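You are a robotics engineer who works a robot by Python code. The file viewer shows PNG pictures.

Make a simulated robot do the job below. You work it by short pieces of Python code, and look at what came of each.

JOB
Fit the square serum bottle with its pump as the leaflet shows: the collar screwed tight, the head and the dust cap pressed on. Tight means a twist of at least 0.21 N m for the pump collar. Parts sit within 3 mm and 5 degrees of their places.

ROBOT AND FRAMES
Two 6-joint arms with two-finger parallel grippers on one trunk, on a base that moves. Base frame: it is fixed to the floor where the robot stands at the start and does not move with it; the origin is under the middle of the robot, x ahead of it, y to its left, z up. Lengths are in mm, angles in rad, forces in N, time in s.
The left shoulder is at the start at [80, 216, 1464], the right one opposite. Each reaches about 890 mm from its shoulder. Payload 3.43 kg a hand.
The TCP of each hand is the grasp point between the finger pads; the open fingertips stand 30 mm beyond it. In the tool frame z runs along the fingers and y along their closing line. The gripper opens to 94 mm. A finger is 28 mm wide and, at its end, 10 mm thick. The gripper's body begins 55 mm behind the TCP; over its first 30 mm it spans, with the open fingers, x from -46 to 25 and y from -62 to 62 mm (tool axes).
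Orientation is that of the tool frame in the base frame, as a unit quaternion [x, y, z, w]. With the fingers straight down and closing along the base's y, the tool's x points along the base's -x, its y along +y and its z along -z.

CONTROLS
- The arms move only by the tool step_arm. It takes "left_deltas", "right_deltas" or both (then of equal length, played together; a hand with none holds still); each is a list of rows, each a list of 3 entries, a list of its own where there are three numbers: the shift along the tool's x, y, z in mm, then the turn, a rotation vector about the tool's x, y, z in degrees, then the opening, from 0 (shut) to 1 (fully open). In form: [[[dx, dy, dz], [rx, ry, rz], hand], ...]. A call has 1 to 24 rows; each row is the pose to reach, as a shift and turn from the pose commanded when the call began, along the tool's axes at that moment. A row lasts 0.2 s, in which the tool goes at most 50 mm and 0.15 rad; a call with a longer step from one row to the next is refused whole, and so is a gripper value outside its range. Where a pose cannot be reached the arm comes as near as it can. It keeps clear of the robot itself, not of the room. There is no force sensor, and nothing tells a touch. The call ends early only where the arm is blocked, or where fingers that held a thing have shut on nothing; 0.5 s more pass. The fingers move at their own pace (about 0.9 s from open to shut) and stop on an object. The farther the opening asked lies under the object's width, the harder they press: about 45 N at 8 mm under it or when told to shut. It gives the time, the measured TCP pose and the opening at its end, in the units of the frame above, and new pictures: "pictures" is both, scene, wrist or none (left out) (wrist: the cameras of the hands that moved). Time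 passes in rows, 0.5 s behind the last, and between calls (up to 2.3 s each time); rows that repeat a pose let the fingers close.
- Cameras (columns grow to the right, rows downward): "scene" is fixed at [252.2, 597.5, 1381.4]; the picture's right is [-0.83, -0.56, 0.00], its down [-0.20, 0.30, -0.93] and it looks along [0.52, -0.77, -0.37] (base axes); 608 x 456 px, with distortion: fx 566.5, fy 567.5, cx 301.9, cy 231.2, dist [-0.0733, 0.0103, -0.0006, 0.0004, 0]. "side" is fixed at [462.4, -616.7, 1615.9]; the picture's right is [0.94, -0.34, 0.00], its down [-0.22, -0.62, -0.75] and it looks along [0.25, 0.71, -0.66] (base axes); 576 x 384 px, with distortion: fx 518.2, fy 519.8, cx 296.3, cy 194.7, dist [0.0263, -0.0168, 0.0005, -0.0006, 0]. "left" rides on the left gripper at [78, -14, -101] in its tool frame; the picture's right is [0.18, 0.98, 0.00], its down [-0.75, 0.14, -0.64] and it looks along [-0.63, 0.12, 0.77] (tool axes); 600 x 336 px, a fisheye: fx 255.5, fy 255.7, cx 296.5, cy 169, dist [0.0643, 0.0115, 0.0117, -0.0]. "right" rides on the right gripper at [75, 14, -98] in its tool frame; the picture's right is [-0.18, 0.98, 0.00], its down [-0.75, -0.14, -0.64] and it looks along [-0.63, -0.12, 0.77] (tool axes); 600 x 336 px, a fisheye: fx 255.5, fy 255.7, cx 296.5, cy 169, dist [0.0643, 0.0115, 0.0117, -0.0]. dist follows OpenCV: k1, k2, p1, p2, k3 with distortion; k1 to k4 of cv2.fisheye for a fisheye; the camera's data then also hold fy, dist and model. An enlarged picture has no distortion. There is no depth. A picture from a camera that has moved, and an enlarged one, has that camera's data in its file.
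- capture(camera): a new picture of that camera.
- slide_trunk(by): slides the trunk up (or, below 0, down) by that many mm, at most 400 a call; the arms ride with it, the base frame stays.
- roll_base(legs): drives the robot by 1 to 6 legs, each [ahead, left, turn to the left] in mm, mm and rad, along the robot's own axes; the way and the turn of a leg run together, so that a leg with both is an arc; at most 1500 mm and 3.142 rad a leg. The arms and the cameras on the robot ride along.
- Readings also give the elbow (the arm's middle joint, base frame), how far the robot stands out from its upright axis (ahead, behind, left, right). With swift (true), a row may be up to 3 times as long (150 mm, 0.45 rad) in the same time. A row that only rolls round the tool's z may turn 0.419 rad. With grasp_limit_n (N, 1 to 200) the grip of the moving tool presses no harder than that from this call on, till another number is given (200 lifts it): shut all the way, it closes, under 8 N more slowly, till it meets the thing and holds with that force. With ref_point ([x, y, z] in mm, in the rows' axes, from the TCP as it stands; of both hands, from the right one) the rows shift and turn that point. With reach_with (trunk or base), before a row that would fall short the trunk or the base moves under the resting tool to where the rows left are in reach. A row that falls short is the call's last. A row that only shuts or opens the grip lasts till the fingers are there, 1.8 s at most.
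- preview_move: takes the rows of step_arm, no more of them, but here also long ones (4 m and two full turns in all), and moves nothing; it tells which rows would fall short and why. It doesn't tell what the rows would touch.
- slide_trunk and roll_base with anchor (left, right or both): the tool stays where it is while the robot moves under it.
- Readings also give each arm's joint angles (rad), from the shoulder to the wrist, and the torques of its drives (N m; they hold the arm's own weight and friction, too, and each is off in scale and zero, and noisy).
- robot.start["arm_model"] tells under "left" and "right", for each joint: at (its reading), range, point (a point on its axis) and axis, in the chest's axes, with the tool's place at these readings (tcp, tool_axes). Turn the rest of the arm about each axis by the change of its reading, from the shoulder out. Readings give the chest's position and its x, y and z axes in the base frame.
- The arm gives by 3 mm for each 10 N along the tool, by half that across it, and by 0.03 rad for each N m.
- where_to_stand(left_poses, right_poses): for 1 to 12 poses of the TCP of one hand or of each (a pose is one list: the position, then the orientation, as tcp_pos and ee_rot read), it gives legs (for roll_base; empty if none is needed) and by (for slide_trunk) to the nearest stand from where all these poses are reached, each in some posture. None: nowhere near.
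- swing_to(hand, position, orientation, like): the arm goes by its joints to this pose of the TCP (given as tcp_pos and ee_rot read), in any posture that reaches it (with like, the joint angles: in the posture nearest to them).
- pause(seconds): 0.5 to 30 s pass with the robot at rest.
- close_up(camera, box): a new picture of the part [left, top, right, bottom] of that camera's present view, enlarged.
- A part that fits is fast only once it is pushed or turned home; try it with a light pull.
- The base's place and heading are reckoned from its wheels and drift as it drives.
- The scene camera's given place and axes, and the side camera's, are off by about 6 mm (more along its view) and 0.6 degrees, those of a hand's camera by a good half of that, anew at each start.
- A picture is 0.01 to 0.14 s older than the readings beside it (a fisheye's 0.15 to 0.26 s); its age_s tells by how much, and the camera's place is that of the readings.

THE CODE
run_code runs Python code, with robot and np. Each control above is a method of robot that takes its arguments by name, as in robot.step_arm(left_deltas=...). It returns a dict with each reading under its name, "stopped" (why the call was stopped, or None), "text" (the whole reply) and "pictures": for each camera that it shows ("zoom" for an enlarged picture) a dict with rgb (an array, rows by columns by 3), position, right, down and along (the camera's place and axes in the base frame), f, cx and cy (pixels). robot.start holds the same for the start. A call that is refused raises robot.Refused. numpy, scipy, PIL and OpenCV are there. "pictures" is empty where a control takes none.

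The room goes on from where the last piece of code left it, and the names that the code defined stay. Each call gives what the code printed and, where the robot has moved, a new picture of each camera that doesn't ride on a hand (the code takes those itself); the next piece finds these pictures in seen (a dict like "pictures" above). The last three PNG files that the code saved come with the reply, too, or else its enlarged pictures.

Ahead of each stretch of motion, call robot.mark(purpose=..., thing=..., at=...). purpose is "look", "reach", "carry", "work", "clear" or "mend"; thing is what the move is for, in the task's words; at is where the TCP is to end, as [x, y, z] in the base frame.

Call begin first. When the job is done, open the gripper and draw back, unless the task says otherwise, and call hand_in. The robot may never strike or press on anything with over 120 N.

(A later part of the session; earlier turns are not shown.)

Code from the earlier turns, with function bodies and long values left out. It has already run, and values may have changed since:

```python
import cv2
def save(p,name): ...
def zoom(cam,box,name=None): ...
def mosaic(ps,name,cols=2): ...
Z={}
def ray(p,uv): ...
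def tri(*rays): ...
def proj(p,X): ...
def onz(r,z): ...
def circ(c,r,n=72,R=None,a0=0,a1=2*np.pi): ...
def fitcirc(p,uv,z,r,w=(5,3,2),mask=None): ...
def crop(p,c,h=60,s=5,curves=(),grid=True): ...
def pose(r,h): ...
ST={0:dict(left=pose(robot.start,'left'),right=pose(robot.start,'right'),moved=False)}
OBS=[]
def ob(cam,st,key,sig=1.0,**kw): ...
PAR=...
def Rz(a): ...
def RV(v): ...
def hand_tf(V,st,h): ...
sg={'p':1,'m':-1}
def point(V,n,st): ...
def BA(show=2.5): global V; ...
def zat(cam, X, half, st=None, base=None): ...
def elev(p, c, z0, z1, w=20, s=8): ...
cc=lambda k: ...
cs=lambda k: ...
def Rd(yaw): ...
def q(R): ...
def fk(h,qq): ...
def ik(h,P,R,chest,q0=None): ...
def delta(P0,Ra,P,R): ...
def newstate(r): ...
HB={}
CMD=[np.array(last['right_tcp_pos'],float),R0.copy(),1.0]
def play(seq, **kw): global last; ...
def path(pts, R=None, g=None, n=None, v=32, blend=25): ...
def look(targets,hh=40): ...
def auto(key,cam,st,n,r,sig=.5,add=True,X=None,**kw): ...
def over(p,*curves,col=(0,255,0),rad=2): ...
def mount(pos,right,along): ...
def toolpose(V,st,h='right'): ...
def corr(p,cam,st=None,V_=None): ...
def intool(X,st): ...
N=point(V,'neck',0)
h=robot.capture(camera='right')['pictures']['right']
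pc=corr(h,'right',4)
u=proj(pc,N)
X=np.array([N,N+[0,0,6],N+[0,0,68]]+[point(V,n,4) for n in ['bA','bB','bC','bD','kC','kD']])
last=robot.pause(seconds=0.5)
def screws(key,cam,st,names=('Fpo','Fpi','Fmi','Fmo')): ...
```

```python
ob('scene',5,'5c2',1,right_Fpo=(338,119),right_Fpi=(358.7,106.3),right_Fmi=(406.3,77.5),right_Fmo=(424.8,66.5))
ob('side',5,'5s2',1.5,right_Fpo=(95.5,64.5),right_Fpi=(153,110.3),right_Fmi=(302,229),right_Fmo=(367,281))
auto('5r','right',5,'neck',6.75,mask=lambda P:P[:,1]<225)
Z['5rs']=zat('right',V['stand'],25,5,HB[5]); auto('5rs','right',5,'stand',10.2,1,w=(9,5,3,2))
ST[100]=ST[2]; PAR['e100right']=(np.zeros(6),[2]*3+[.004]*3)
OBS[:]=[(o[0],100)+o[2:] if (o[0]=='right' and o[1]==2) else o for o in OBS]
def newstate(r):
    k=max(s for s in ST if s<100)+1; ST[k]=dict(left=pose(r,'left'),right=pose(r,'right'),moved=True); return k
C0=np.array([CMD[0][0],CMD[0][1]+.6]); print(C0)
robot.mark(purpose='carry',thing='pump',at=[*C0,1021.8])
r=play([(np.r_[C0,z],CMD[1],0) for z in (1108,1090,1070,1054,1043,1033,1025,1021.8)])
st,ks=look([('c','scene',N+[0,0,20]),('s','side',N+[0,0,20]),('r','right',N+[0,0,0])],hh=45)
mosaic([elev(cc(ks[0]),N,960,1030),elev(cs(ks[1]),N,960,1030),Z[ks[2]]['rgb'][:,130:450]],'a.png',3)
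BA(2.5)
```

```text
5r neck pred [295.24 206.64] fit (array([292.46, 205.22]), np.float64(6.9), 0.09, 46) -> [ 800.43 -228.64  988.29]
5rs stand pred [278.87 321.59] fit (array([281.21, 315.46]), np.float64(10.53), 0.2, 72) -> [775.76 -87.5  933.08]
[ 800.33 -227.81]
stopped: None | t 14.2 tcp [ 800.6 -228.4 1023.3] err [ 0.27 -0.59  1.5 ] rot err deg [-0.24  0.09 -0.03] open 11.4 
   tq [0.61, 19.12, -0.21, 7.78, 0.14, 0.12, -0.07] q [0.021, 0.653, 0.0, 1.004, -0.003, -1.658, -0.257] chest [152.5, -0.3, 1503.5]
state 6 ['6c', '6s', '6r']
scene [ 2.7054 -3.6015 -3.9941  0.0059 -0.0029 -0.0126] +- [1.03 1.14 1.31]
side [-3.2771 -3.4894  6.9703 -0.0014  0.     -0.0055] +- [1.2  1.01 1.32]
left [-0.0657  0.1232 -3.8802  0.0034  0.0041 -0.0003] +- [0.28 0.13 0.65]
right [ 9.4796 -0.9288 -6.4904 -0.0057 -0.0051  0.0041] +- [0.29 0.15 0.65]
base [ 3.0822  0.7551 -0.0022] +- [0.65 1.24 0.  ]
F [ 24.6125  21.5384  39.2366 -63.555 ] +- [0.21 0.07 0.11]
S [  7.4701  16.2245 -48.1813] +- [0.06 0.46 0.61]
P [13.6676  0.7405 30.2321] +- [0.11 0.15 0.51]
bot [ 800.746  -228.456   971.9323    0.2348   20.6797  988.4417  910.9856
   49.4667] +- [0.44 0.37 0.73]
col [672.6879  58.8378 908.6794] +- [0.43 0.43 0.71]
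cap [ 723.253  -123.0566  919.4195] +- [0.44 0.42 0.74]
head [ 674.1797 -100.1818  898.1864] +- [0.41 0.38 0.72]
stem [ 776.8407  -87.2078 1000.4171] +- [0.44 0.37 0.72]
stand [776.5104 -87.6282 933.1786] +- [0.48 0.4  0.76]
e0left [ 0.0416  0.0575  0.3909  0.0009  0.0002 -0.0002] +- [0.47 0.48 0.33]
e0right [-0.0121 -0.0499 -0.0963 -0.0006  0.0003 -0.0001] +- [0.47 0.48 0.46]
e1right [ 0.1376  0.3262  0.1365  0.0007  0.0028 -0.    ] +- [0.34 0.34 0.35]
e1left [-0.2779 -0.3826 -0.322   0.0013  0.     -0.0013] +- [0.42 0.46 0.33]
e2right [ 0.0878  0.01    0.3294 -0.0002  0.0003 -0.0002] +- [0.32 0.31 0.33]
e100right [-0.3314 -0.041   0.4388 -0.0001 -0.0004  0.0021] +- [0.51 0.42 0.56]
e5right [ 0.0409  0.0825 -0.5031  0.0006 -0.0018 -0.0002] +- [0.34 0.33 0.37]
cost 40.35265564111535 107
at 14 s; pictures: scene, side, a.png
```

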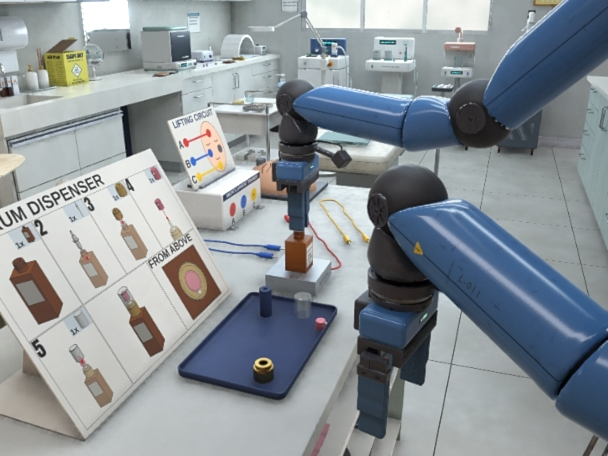

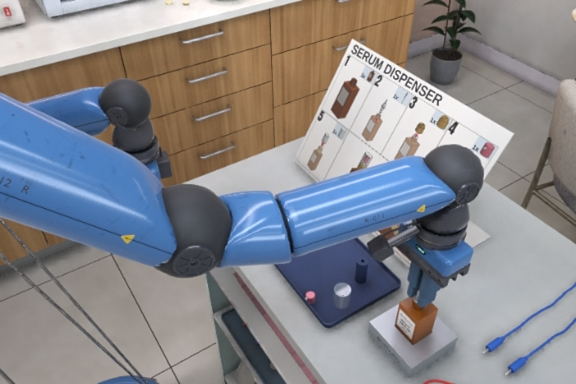

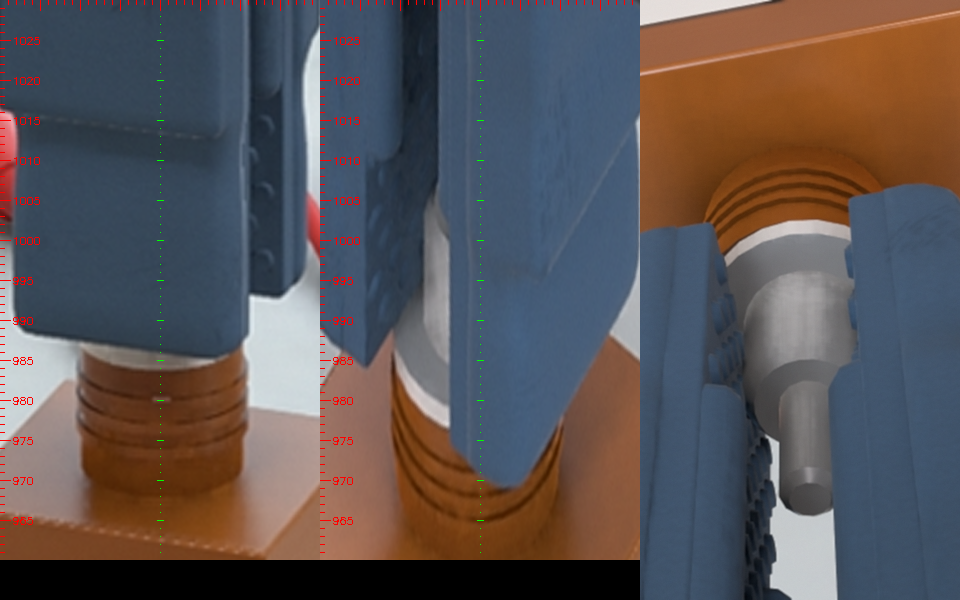

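```python
def plan(p,c,z,w=60,s=5,yaw=0.235):
    U,W=np.meshgrid(np.arange(-w*s,w*s)/s,np.arange(-w*s,w*s)/s)
    ex,ey=Rz(yaw)[:,0],Rz(yaw)[:,1]
    X=np.array([c[0],c[1],z])-U[...,None]*ey-W[...,None]*ex
    P=proj(p,X.reshape(-1,3)).reshape(U.shape+(2,)).astype(np.float32)
    im=cv2.remap(p['rgb'],P[...,0],P[...,1],cv2.INTER_CUBIC)
    stp=10 if w>25 else 2
    for u in range(-(w//stp)*stp,w,stp):
        cv2.circle(im,((u+w)*s,w*s),1,(0,255,0),-1);cv2.circle(im,(w*s,(u+w)*s),1,(0,255,0),-1)
    return im
mosaic([plan(cs('s_col'),V['col'],893),plan(cc('c_col'),V['col'],893),plan(cs('s_head'),V['head'],893),plan(cc('c_head'),V['head'],893)],'a.png')
```

```text
at 14 s; pictures: a.png
```

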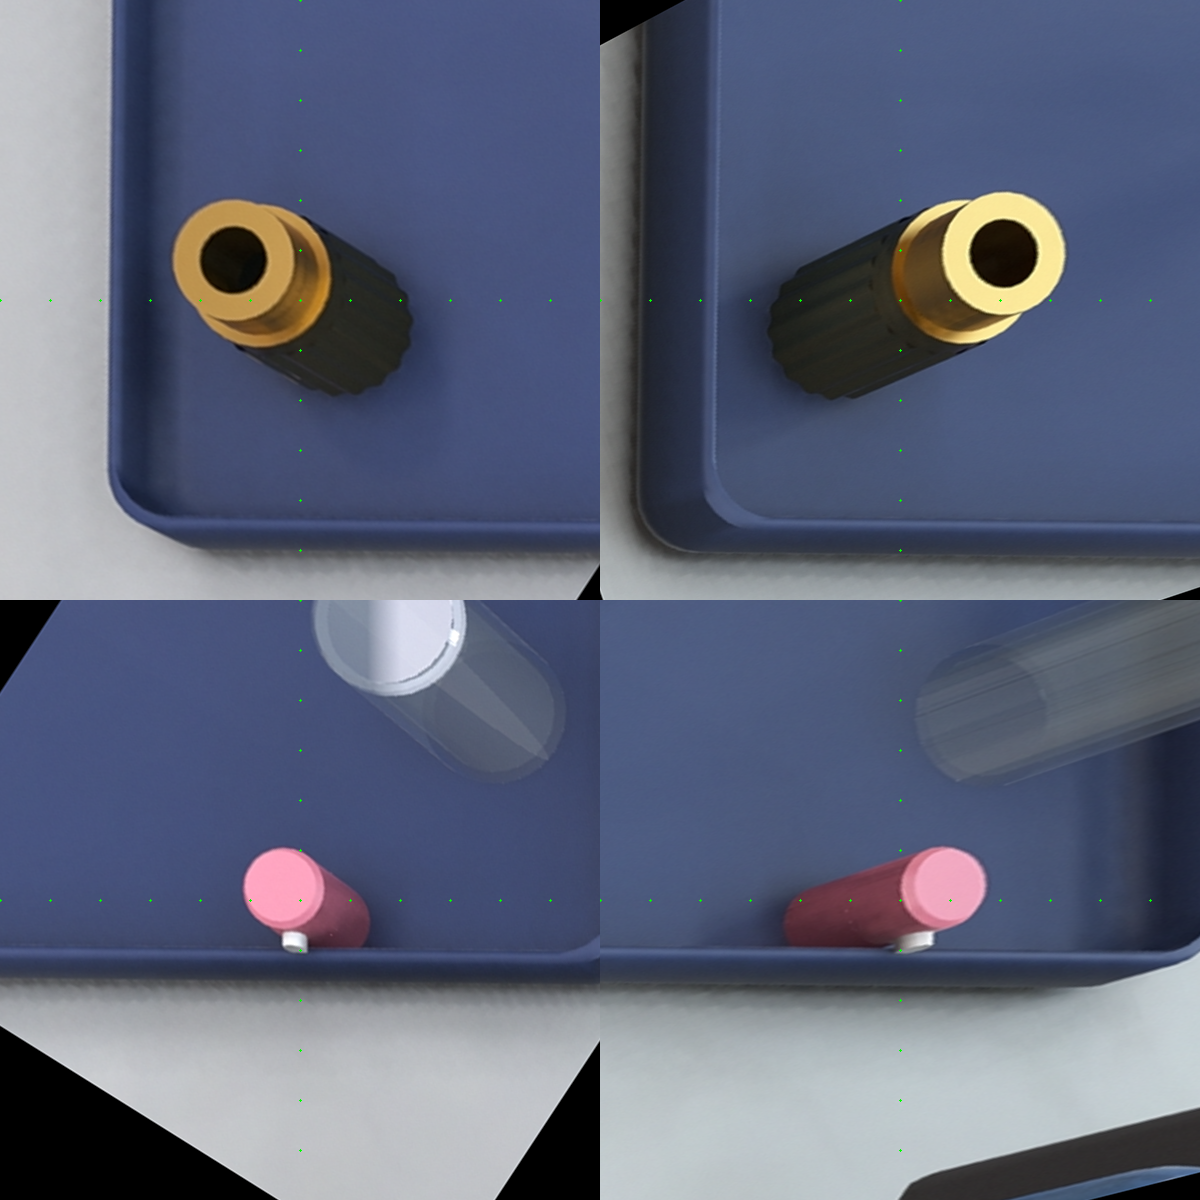

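```python
G=np.array([V['col'][0]-.3,V['col'][1]-.3,916.5])
robot.mark(purpose='clear',thing='pump',at=CMD[0].tolist())
play([(CMD[0],CMD[1],0.42)])
robot.mark(purpose='reach',thing='collar',at=G.tolist())
seq=path([[*C0,1075],[G[0],G[1],1000],G],Rd(1.805),0.45,n=16,blend=[(25,50),(70,40)])
seq=seq[:-1]+[(G+[0,0,3],seq[-1][1],.45),(G,seq[-1][1],.45)]
print(np.array([s[0] for s in seq]))
print(robot.preview_move(right_deltas=[delta(CMD[0],CMD[1],P,R)+[g] for P,R,g in seq])['text'])
r=play(seq)
N=point(V,'neck',0)
st,ks=look([('c','scene',V['col']),('s','side',V['col']),('r','right',V['col']),('cb','scene',N+[0,0,10]),('sb','side',N+[0,0,10])],hh=60)
mosaic([Z[k] for k in ks[:3]],'a.png'); mosaic([elev(cc(ks[3]),N,960,1030),elev(cs(ks[4]),N,960,1030)],'b.png')
```

```text
stopped: None | t 15.2 tcp [ 800.6 -227.5 1021.7] err [ 0.27  0.31 -0.1 ] rot err deg [-0.24  0.09 -0.03] open 39.4 
   tq [0.64, 20.87, -0.21, 8.73, 0.09, 0.04, -0.05] q [0.021, 0.653, 0.0, 1.002, -0.003, -1.655, -0.257] chest [152.6, -0.4, 1503.4]
[[ 800.33 -227.81 1033.2 ]
 [ 800.31 -227.77 1050.75]
 [ 794.64 -215.08 1066.25]
 [ 783.62 -190.42 1065.02]
 [ 771.42 -163.1  1058.05]
 [ 758.18 -133.47 1050.29]
 [ 744.25 -102.29 1042.12]
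 [ 729.96  -70.32 1033.75]
 [ 715.68  -38.36 1025.38]
 [ 701.75   -7.17 1017.21]
 [ 688.76   21.9  1007.4 ]
 [ 678.13   45.68  991.43]
 [ 672.7    57.83  968.22]
 [ 672.39   58.54  945.45]
 [ 672.39   58.54  927.9 ]
 [ 672.39   58.54  919.5 ]
 [ 672.39   58.54  916.5 ]]
every row is in reach
stopped: None | t 19.2 tcp [671.6  58.5 916.7] err [-0.79 -0.04  0.2 ] rot err deg [-0.18  0.14 -0.18] open 42.2 
   tq [0.62, 18.61, -0.1, 8.55, 0.13, -0.05, -0.02] q [-0.555, 0.51, 0.0, 0.916, 0.0, -1.426, -1.246] chest [152.9, -0.3, 1503.4]
state 7 ['7c', '7s', '7r', '7cb', '7sb']
at 19 s; pictures: scene, side, a.png, b.png
```

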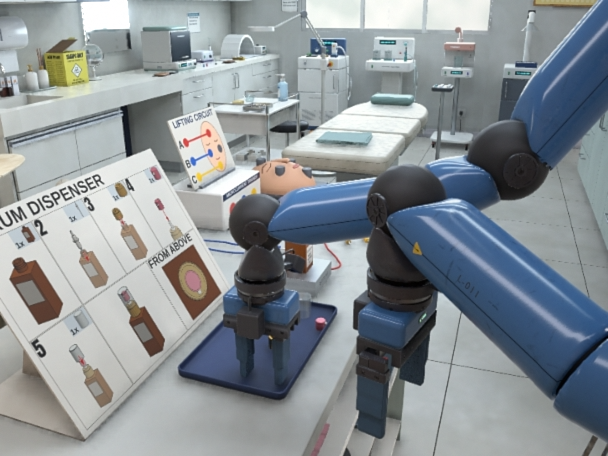

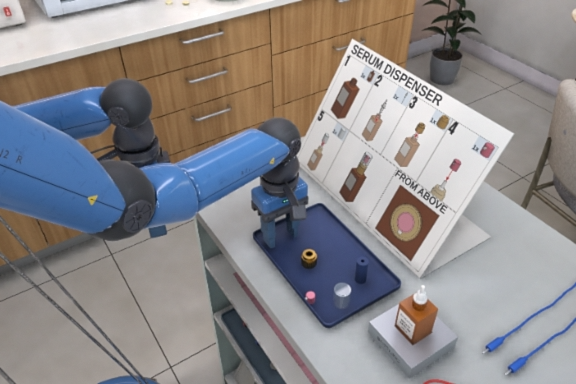

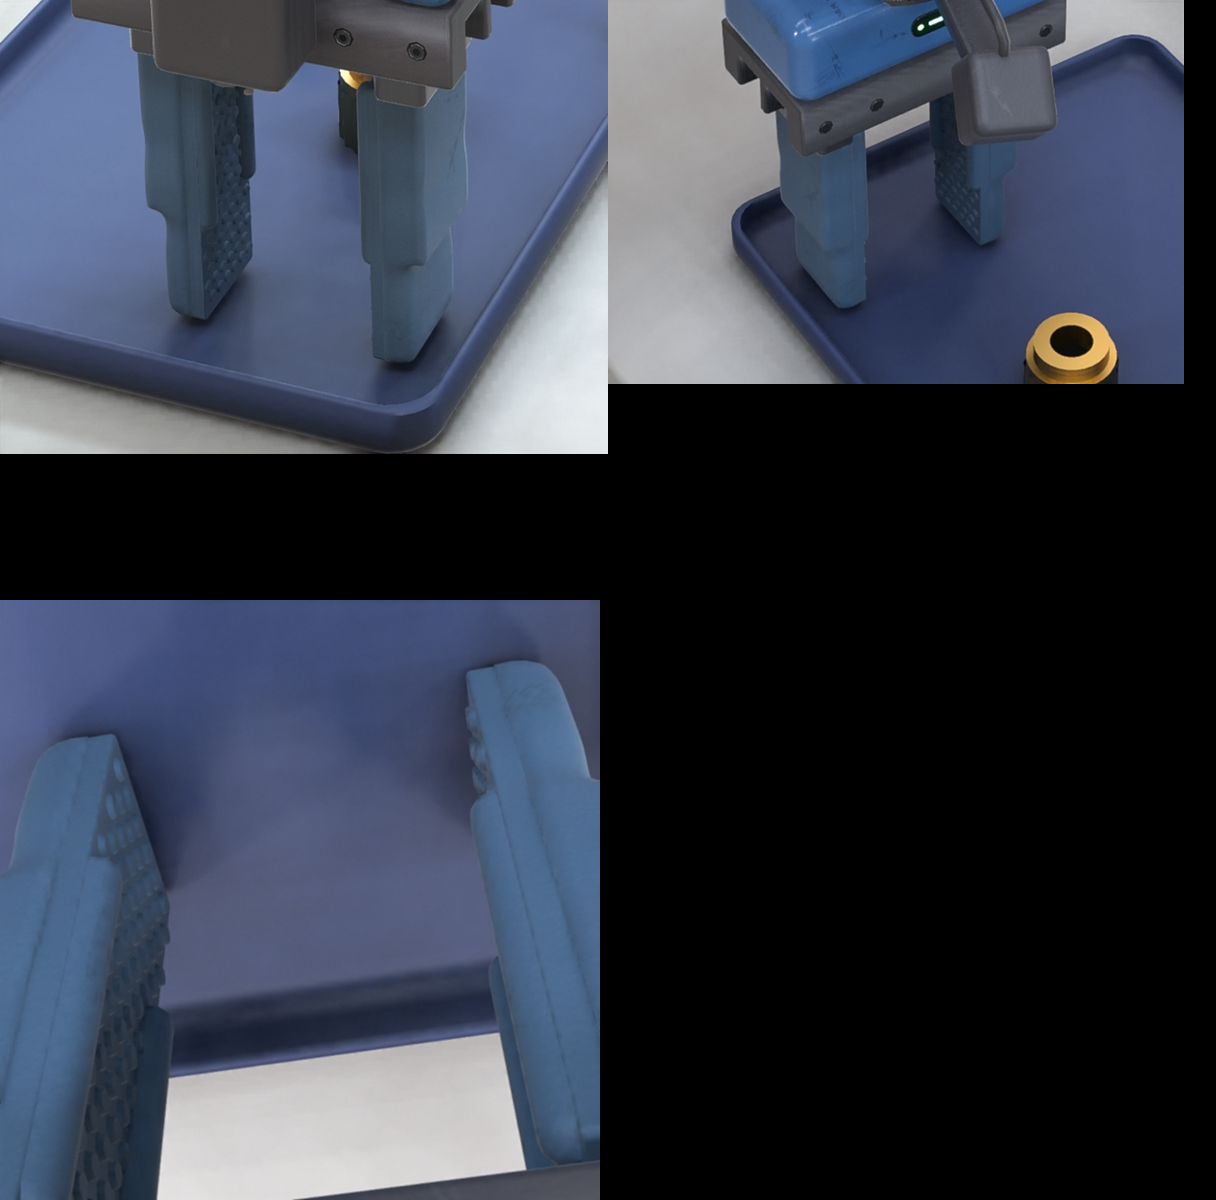

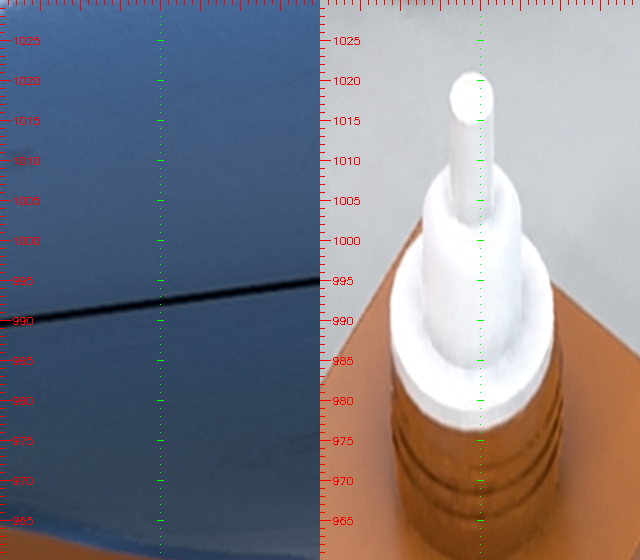

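```python
c1=onz(ray(corr(seen['side'],'side'),(309,252)),V['col'][2]); print(c1)
Z['7s2']=zat('side',c1,32); pc=cs('7s2')
u=proj(pc,onz(ray(cs('7s'),(463,341)),V['col'][2]))
f=fitcirc(pc,u,V['col'][2],6.6); f2=fitcirc(pc,f[0],V['col'][2],11.8); COL=onz(ray(pc,f2[0]),V['col'][2]); print(f,f2,COL)
Z['7s3']=zoom('side',[280,265,376,329]); auto('7s3','side',7,'head',8,add=False); auto('7s3','side',7,'cap',14.4,add=False)
Z['7s4']=zoom('side',[365,280,465,375])
mosaic([Z['7s2'],Z['7s3'],Z['7s4'],np.abs(Z['7s4']['rgb'].astype(int)-Z['s_bot']['rgb']).clip(0,85).astype(np.uint8)*3,HB[7],elev(pc,COL,870,930,s=6)],'a.png')
```

```text
[703.97 -14.94 908.68]
(array([288.31, 202.75]), np.float64(6.58), 0.08, 72) (array([288.35, 202.77]), np.float64(11.83), 0.09, 68) [702.57 -19.07 908.68]
7s3 head pred [182.88 179.87] fit (array([182.86, 179.76]), np.float64(8.0), 0.1, 69) -> [ 674.24 -100.2   898.19]
7s3 cap pred [374.76 146.75] fit (array([373.99, 147.72]), np.float64(14.58), 0.17, 61) -> [ 722.96 -123.35  919.42]
at 19 s; pictures: a.png
```

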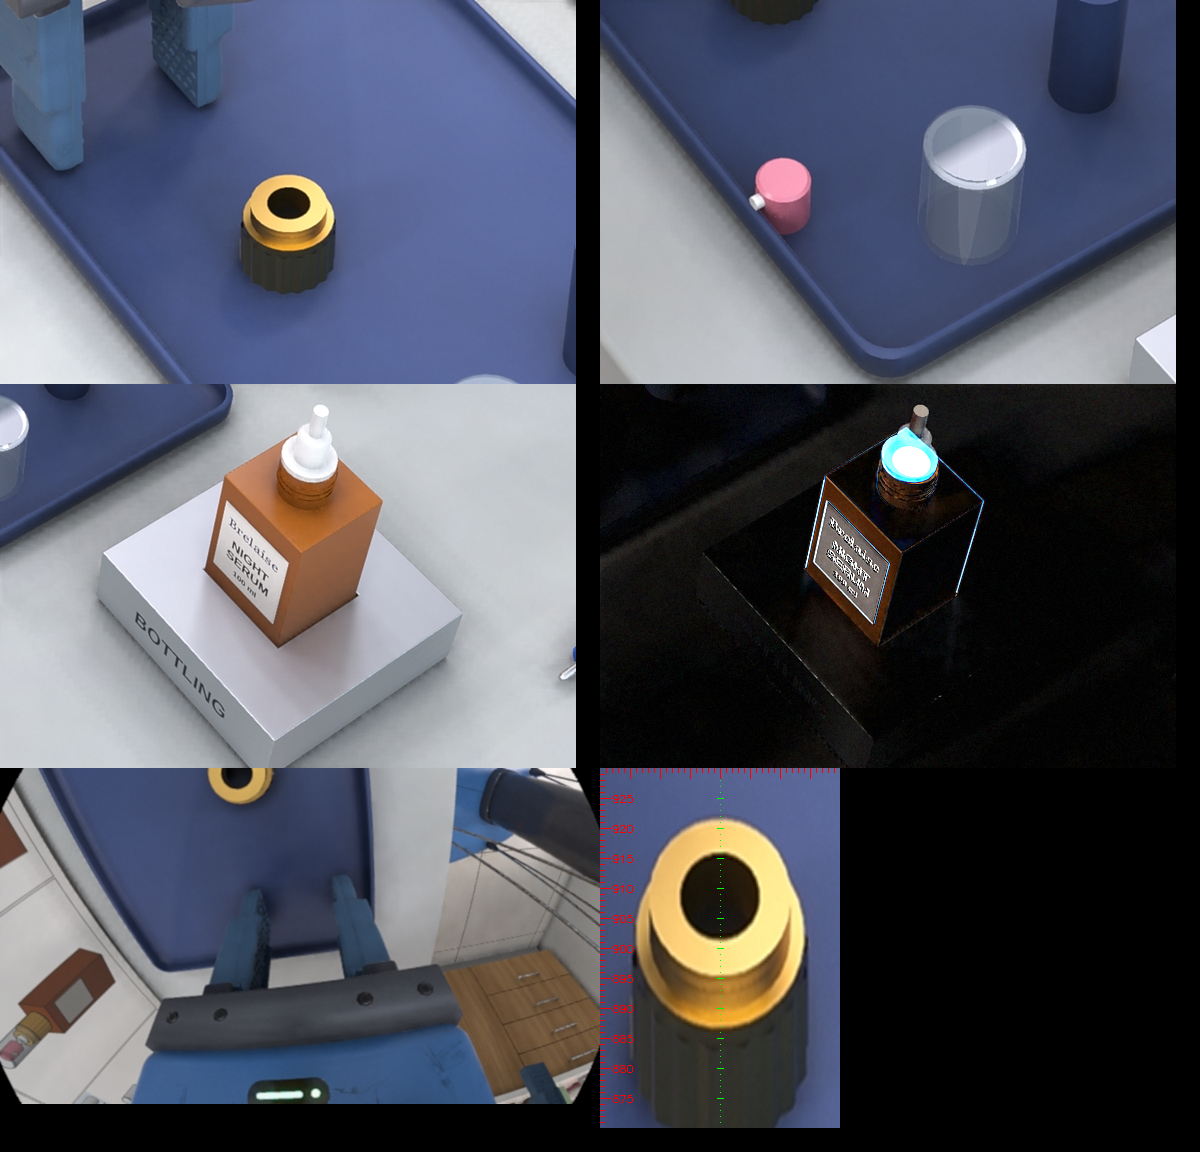

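```python
G=np.array([COL[0],COL[1],916.5])
robot.mark(purpose='reach',thing='collar',at=G.tolist())
a=CMD[0].copy(); back=Rz(1.805)[:,0]
seq=path([G+back*42+[0,0,22],G],n=5,blend=35)+[(G,CMD[1],.45)]
seq[-2]=(G+back*1.5+[0,0,1],CMD[1],.45)
print(np.array([s[0] for s in seq]))
r=play(seq)
st,ks=look([('c','scene',COL),('s','side',COL),('r','right',COL)],hh=60)
mosaic([Z[k] for k in ks[:3]],'a.png')
def inhand(key,z,r,xy=(0,0),**kw):
    pc=corr(Z[key],'right','tool'); f=fitcirc(pc,proj(pc,[xy[0],xy[1],z]),z,r,**kw); X=onz(ray(pc,f[0]),z); print(key,'in tool',X,f); return X
inhand(ks[2],7.8,6.6,w=(14,8,4,2));inhand(ks[2],7.8,11.8,w=(14,8,4,2))
```

```text
[[677.49  49.36 921.99]
 [686.26  31.95 929.17]
 [694.84   9.9  929.17]
 [700.14  -8.86 922.  ]
 [702.23 -17.61 917.5 ]
 [702.57 -19.07 916.5 ]]
stopped: None | t 20.7 tcp [701.  -19.1 916.8] err [-1.57 -0.03  0.3 ] rot err deg [-0.02  0.16 -0.18] open 42.2 
   tq [0.46, 18.02, -0.18, 8.41, -0.01, 0.09, 0.0] q [-0.394, 0.473, 0.0, 0.977, 0.0, -1.454, -1.405] chest [152.5, -0.2, 1503.4]
state 8 ['8c', '8s', '8r']
8r in tool [ 2.35 -0.89  7.8 ] (array([304.29, 293.86]), np.float64(6.54), 0.1, 72)
8r in tool [ 2.33 -0.9   7.8 ] (array([304.25, 294.02]), np.float64(11.58), 0.19, 66)
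at 21 s; pictures: scene, side, a.png
```

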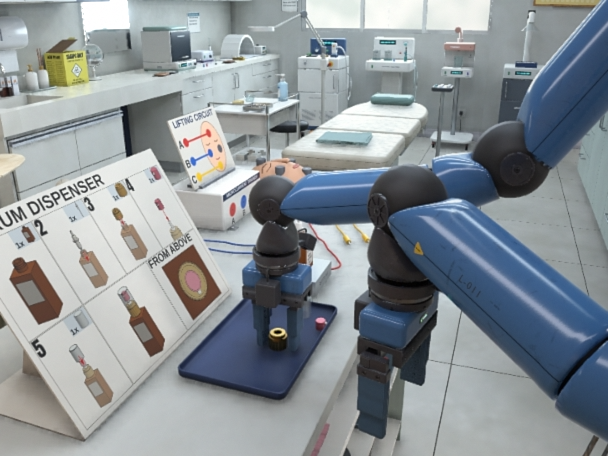

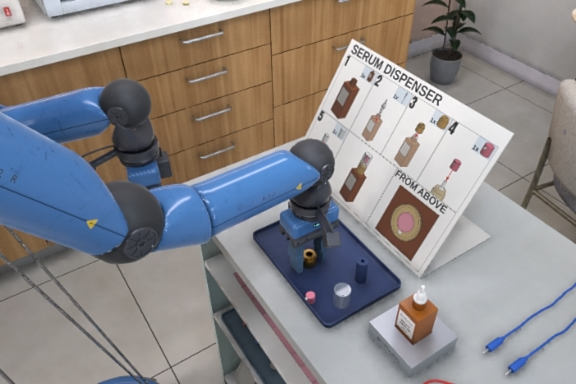

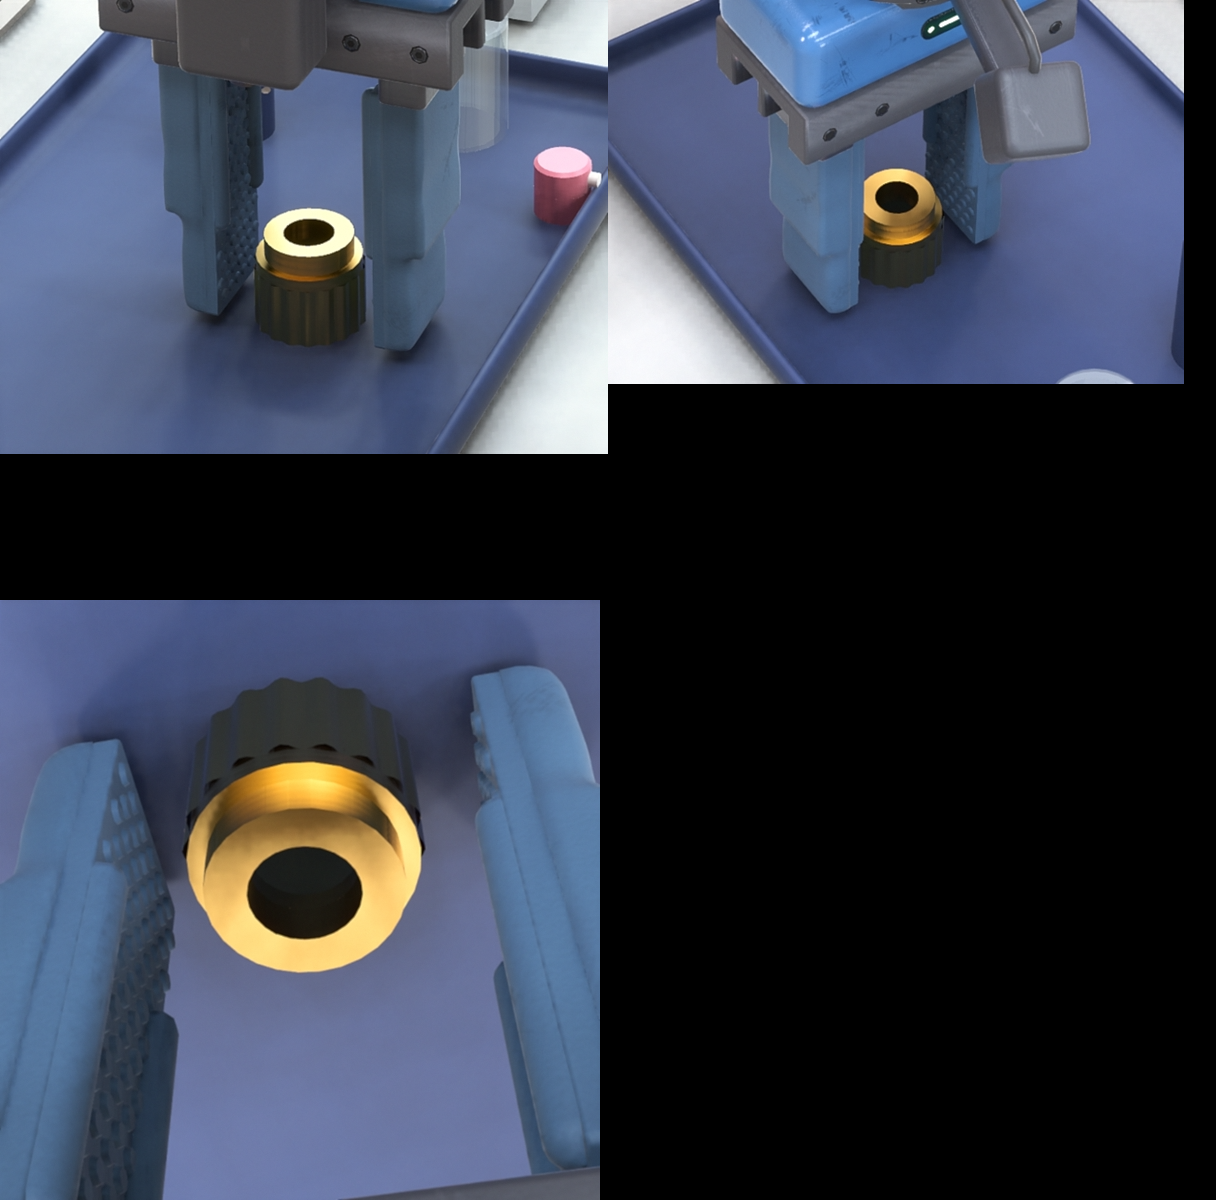

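```python
_point=point
def point(V,n,st):
    if n.startswith('right_B'):
        f=n.split('_')[1]; t,R=toolpose(V,st); return t+R@np.array([-V['F'][0],sg[f[1]]*V['F'][1 if f[2]=='i' else 2],V['F'][3]])
    return _point(V,n,st)
ob('side',8,'8s',1,right_Fpo=(221,134),right_Fpi=(274,108),right_Fmo=(447,27))
ob('scene',8,'8c',1,right_Bpo=(418,55),right_Bpi=(351,43),right_Bmo=(124,5))
ob('side',7,'7s',1,right_Fpo=(217,127),right_Fpi=(269,104),right_Fmo=(438,31))
ob('scene',7,'7c',1,right_Bpo=(416,51),right_Bpi=(343,37))
PAR['col2']=(COL.copy(),[20]*3); V['col2']=COL.copy()
auto('8c','scene',8,'col2',6.6,.3);auto('8s','side',8,'col2',6.6,.3)
auto('8c','scene',8,'col2',11.8,add=False)
BA(2.5)
print(intool(V['col2'],8),toolpose(V,8)[0]-CMD[0])
z=intool(V['col2'],8)[2]; inhand('8r',z,6.6,(2,-1));inhand('8r',z,11.7,(2,-1),w=(10,5,2))
```

```text
8c col2 pred [308.44 231.91] fit (array([308.5, 231.8]), np.float64(6.59), 0.1, 72) -> [702.57 -19.11 908.68]
8s col2 pred [288.69 196.7 ] fit (array([288.41, 196.84]), np.float64(6.6), 0.0, 72) -> [702.53 -19.15 908.68]
8c col2 pred [308.44 231.91] fit (array([308.5 , 231.84]), np.float64(11.84), 0.1, 72) -> [702.56 -19.09 908.68]
scene [ 2.3979 -3.1353 -3.7492  0.0057 -0.0023 -0.0124] +- [0.99 0.99 1.27]
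side [-2.9972 -4.029   7.0758 -0.001   0.0003 -0.0049] +- [1.14 0.98 1.29]
left [-0.0617  0.087  -4.0161  0.0033  0.0045 -0.0005] +- [0.26 0.13 0.64]
right [ 9.4984 -0.9259 -6.6319 -0.0058 -0.0046  0.0039] +- [0.27 0.14 0.64]
base [ 2.7934  0.8379 -0.0022] +- [0.64 1.2  0.  ]
F [ 24.5649  21.5634  39.2946 -63.6146] +- [0.18 0.06 0.09]
S [  7.4723  16.3667 -48.2764] +- [0.06 0.38 0.6 ]
P [13.6765  0.775  30.2371] +- [0.11 0.14 0.51]
bot [ 800.7055 -228.4037  971.7942    0.2352   20.6928  988.3087  910.827
   49.4985] +- [0.36 0.33 0.67]
col [672.4339  59.0545 908.5565] +- [0.34 0.34 0.65]
cap [ 723.1142 -122.9563  919.2802] +- [0.36 0.36 0.68]
head [ 673.9948 -100.0877  898.057 ] +- [0.33 0.32 0.67]
stem [ 776.7563  -87.0634 1000.2947] +- [0.35 0.32 0.67]
stand [776.3951 -87.485  933.0217] +- [0.38 0.34 0.7 ]
e0left [ 0.0214  0.0863  0.357   0.0009  0.0001 -0.0001] +- [0.47 0.48 0.32]
e0right [ 0.0055 -0.0778 -0.1149 -0.0007  0.0004 -0.0003] +- [0.47 0.48 0.46]
e1right [0.073  0.2702 0.1095 0.0007 0.003  0.0003] +- [0.32 0.33 0.35]
e1left [-0.5801 -0.2716 -0.365   0.0013 -0.0001 -0.0012] +- [0.41 0.39 0.32]
e2right [ 0.0128  0.1184  0.1926 -0.0003  0.0002 -0.0002] +- [0.29 0.28 0.28]
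e100right [-0.3989  0.0913  0.3195 -0.     -0.0005  0.0022] +- [0.48 0.38 0.53]
e5right [ 0.0649  0.1067 -0.6048  0.0008 -0.0018 -0.0001] +- [0.31 0.31 0.35]
col2 [702.3153 -18.9135 908.5646] +- [0.32 0.31 0.64]
e8right [-0.2097  0.3047  0.8188 -0.0003 -0.0001 -0.0001] +- [0.31 0.29 0.32]
e7right [ 0.6772 -0.5441 -0.3461  0.0003  0.0004 -0.0001] +- [0.33 0.33 0.31]
cost 46.17740027196986 120
[ 0.46 -1.48  9.05] [-1.78  0.28  1.12]
8r in tool [ 1.43 -1.04  9.05] (array([304.28, 293.85]), np.float64(6.62), 0.1, 72)
8r in tool [ 1.41 -1.05  9.05] (array([304.25, 294.02]), np.float64(11.72), 0.17, 66)
at 21 s; pictures: none, as the robot has not moved
```

```python
G=CMD[0]+CMD[1]@np.array([.4,-1.2,0])
robot.mark(purpose='reach',thing='collar',at=G.tolist())
r=play([(G,CMD[1],0.37),(G,CMD[1],0)],grasp_limit_n=20)
st,ks=look([('r','right',COL)],hh=60); inhand(ks[0],9,6.6,w=(14,8,4,2))
assert 25<r['right_opening']<31
N=point(V,'neck',0)
T=np.array([800.0,-227.5,1058])
robot.mark(purpose='carry',thing='collar',at=T.tolist())
seq=path([G+[4,-10,105],[T[0],T[1],1085],T+[0,0,1.5]],Rd(2.9),0,n=13,blend=[(80,80),(50,24)]); seq.append((T,Rd(2.9),0))
print(np.array([s[0] for s in seq]))
r=play(seq)
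st,ks=look([('c','scene',N+[0,0,45]),('s','side',N+[0,0,45]),('r','right',N+[0,0,40])],hh=60)
mosaic([Z[k] for k in ks[:3]],'a.png'); mosaic([elev(cc(ks[0]),N,965,1065,w=30),elev(cs(ks[1]),N,965,1065,w=30)],'b.png'); inhand(ks[2],9,6.6,w=(14,8,4,2))
```

```text
stopped: None | t 22.6 tcp [703.9 -18.4 916.3] err [ 0.07  0.78 -0.2 ] rot err deg [-0.18  0.14 -0.18] open 28.1 
   tq [0.68, 18.08, -0.22, 8.41, 0.07, 0.03, -0.02] q [-0.394, 0.482, 0.0, 0.96, 0.0, -1.445, -1.407] chest [152.6, -0.3, 1503.4]
state 9 ['9r']
9r in tool [-0.86 -0.12  9.  ] (array([289.86, 308.42]), np.float64(6.73), 0.1, 72)
[[ 704.26  -20.26  927.74]
 [ 704.99  -22.06  945.76]
 [ 706.9   -26.46  968.93]
 [ 711.48  -36.62  994.57]
 [ 719.76  -54.7  1018.35]
 [ 731.39  -79.85 1036.04]
 [ 744.76 -108.65 1046.94]
 [ 758.12 -137.38 1056.14]
 [ 770.72 -164.5  1064.83]
 [ 782.08 -188.93 1072.56]
 [ 791.92 -210.12 1076.18]
 [ 798.85 -225.02 1070.22]
 [ 800.   -227.5  1059.5 ]
 [ 800.   -227.5  1058.  ]]
stopped: None | t 25.8 tcp [ 799.9 -228.  1058. ] err [-0.1 -0.5  0. ] rot err deg [ 0.14  0.21 -0.17] open 28.1 
   tq [0.52, 20.39, -0.21, 8.82, 0.04, 0.12, 0.0] q [0.023, 0.653, 0.0, 1.112, 0.002, -1.768, -2.92] chest [152.4, -0.2, 1503.4]
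state 10 ['10c', '10s', '10r']
10r in tool [-0.86 -0.12  9.  ] (array([305.25, 420.22]), np.float64(6.78), 0.1, 71)
at 26 s; pictures: scene, side, a.png, b.png
```

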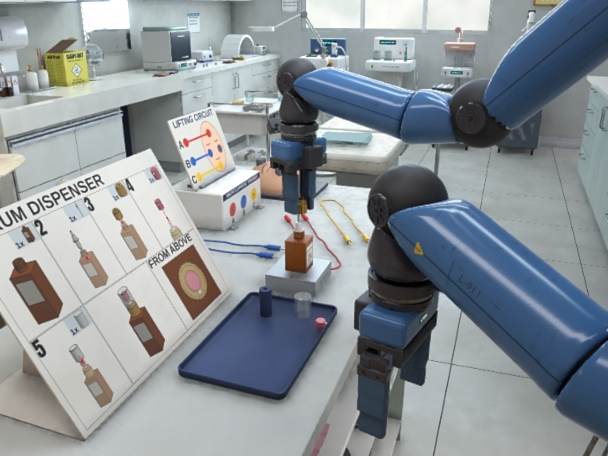

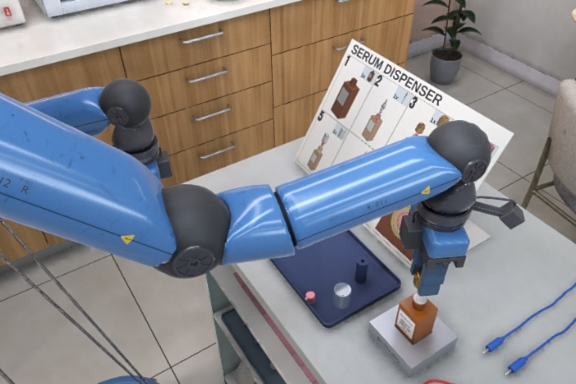

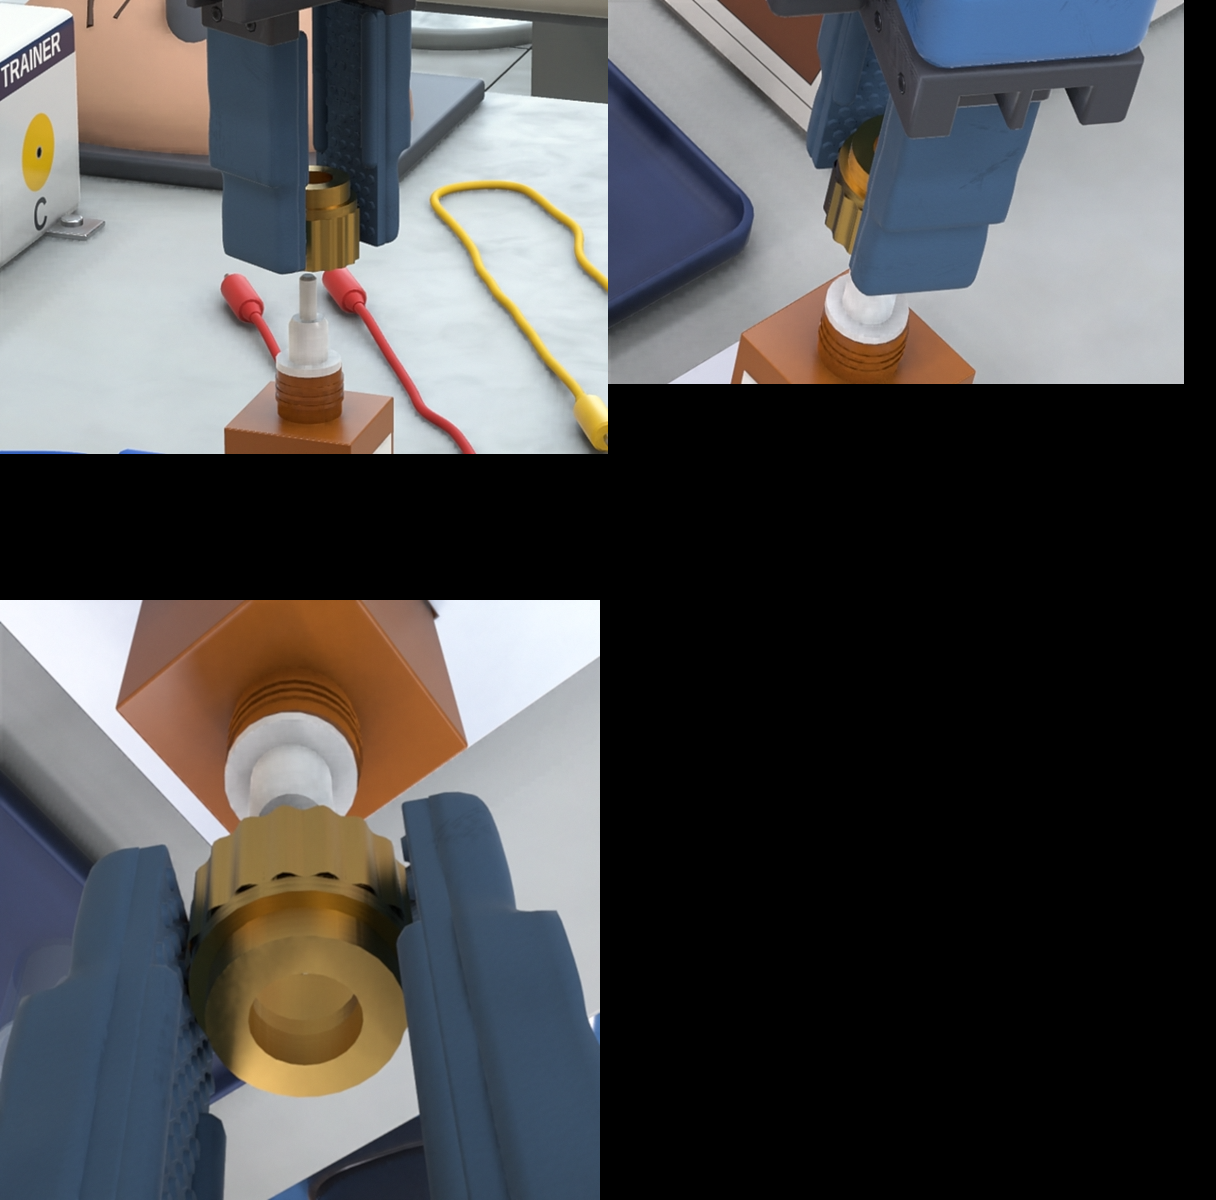

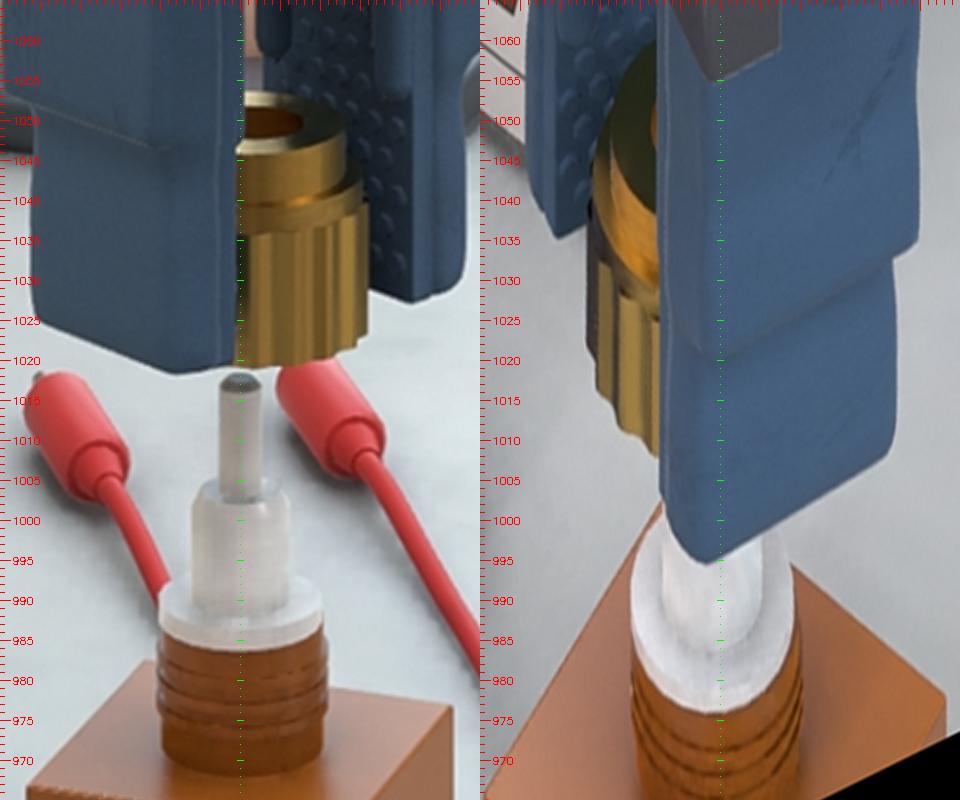

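```python
C1=CMD[0][:2]+[1.6,-.3]
robot.mark(purpose='carry',thing='collar',at=[*C1,1010.5])
r=play([(np.r_[C1,z],CMD[1],0) for z in (1052,1040,1029,1021,1015,1011.5,1010.5)])
def bottleview(z0=960,z1=1030,hh=60,name='a.png'):
    st,ks=look([('c','scene',N+[0,0,25]),('s','side',N+[0,0,25]),('r','right',N+[0,0,0])],hh=hh)
    mosaic([elev(cc(ks[0]),N,z0,z1,w=30),elev(cs(ks[1]),N,z0,z1,w=30),Z[ks[2]]['rgb'][:,60:540]],name,3); return st,ks
st,ks=bottleview(); inhand(ks[2],9,11.8,(-.86,-.12))
```

```text
stopped: None | t 27.7 tcp [ 801.8 -228.8 1018.6] err [ 0.2 -1.   8.1] rot err deg [ 0.2  -0.26 -0.17] open 28.0 
   tq [-0.45, 13.21, -0.36, 4.95, 0.29, 0.49, -0.11] q [0.024, 0.66, 0.0, 0.972, 0.003, -1.628, -2.923] chest [150.6, 1.3, 1503.5]
state 11 ['11c', '11s', '11r']
11r in tool [-1.39 -0.05  9.  ] (array([301.2 , 413.71]), np.float64(11.88), 0.49, 56)
at 28 s; pictures: scene, side, a.png
```

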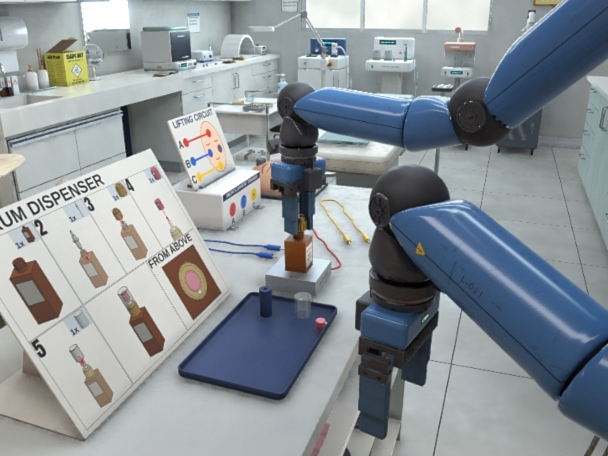

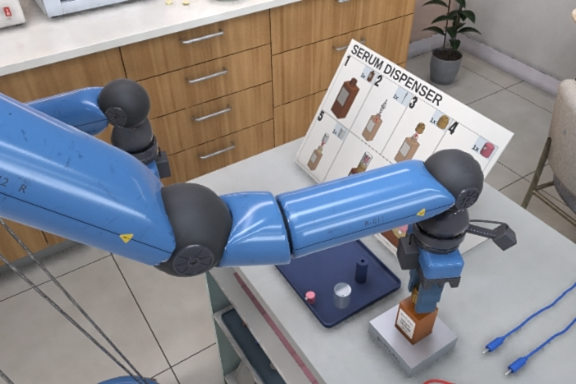

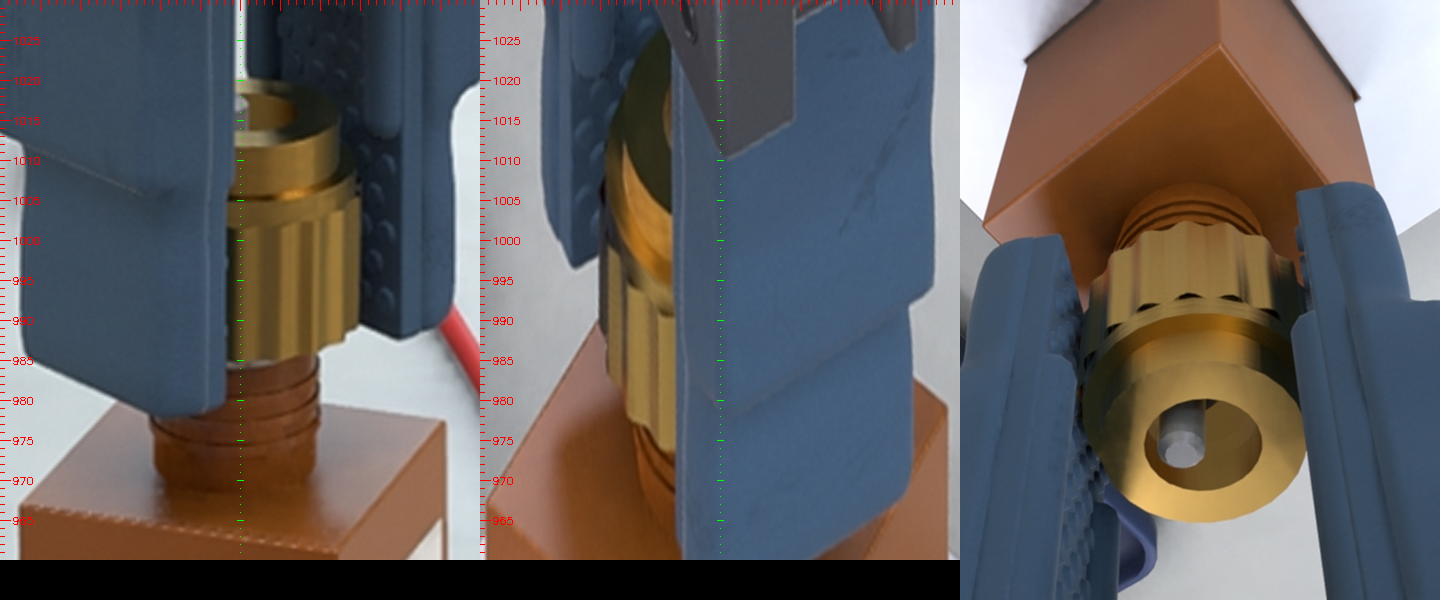

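```python
C2=C1+[0.5,1.6]
robot.mark(purpose='mend',thing='collar',at=[*C2,1020.3])
r=play([(np.r_[C1,1018],CMD[1],0),(np.r_[C2,1020.3],CMD[1],0)])
last=robot.pause(seconds=0.5)
st,ks=bottleview()
Z['12rr']=zat('right',CMD[0]-[0,0,3],30,st,HB[st]); Z['12cc']=zat('scene',N+[0,0,12],18)
mosaic([Z['12rr'],elev(cc('12cc'),N,972,1022,w=20,s=12)],'b.png')
inhand('12rr',2.5,6.6,(0,0),w=(25,14,8,4,2))
```

```text
stopped: None | t 28.6 tcp [ 800.9 -226.3 1021.6] err [-1.2 -0.1  1.3] rot err deg [ 0.01  0.11 -0.05] open 28.0 
   tq [0.24, 21.23, -0.18, 8.35, 0.05, 0.15, -0.01] q [0.019, 0.658, 0.0, 0.99, 0.0, -1.649, -2.918] chest [150.5, 0.1, 1503.7]
state 12 ['12c', '12s', '12r']
12rr in tool [-1.12  0.06  2.5 ] (array([298.62, 340.62]), np.float64(6.74), 0.2, 72)
at 29 s; pictures: scene, side, a.png, b.png
```

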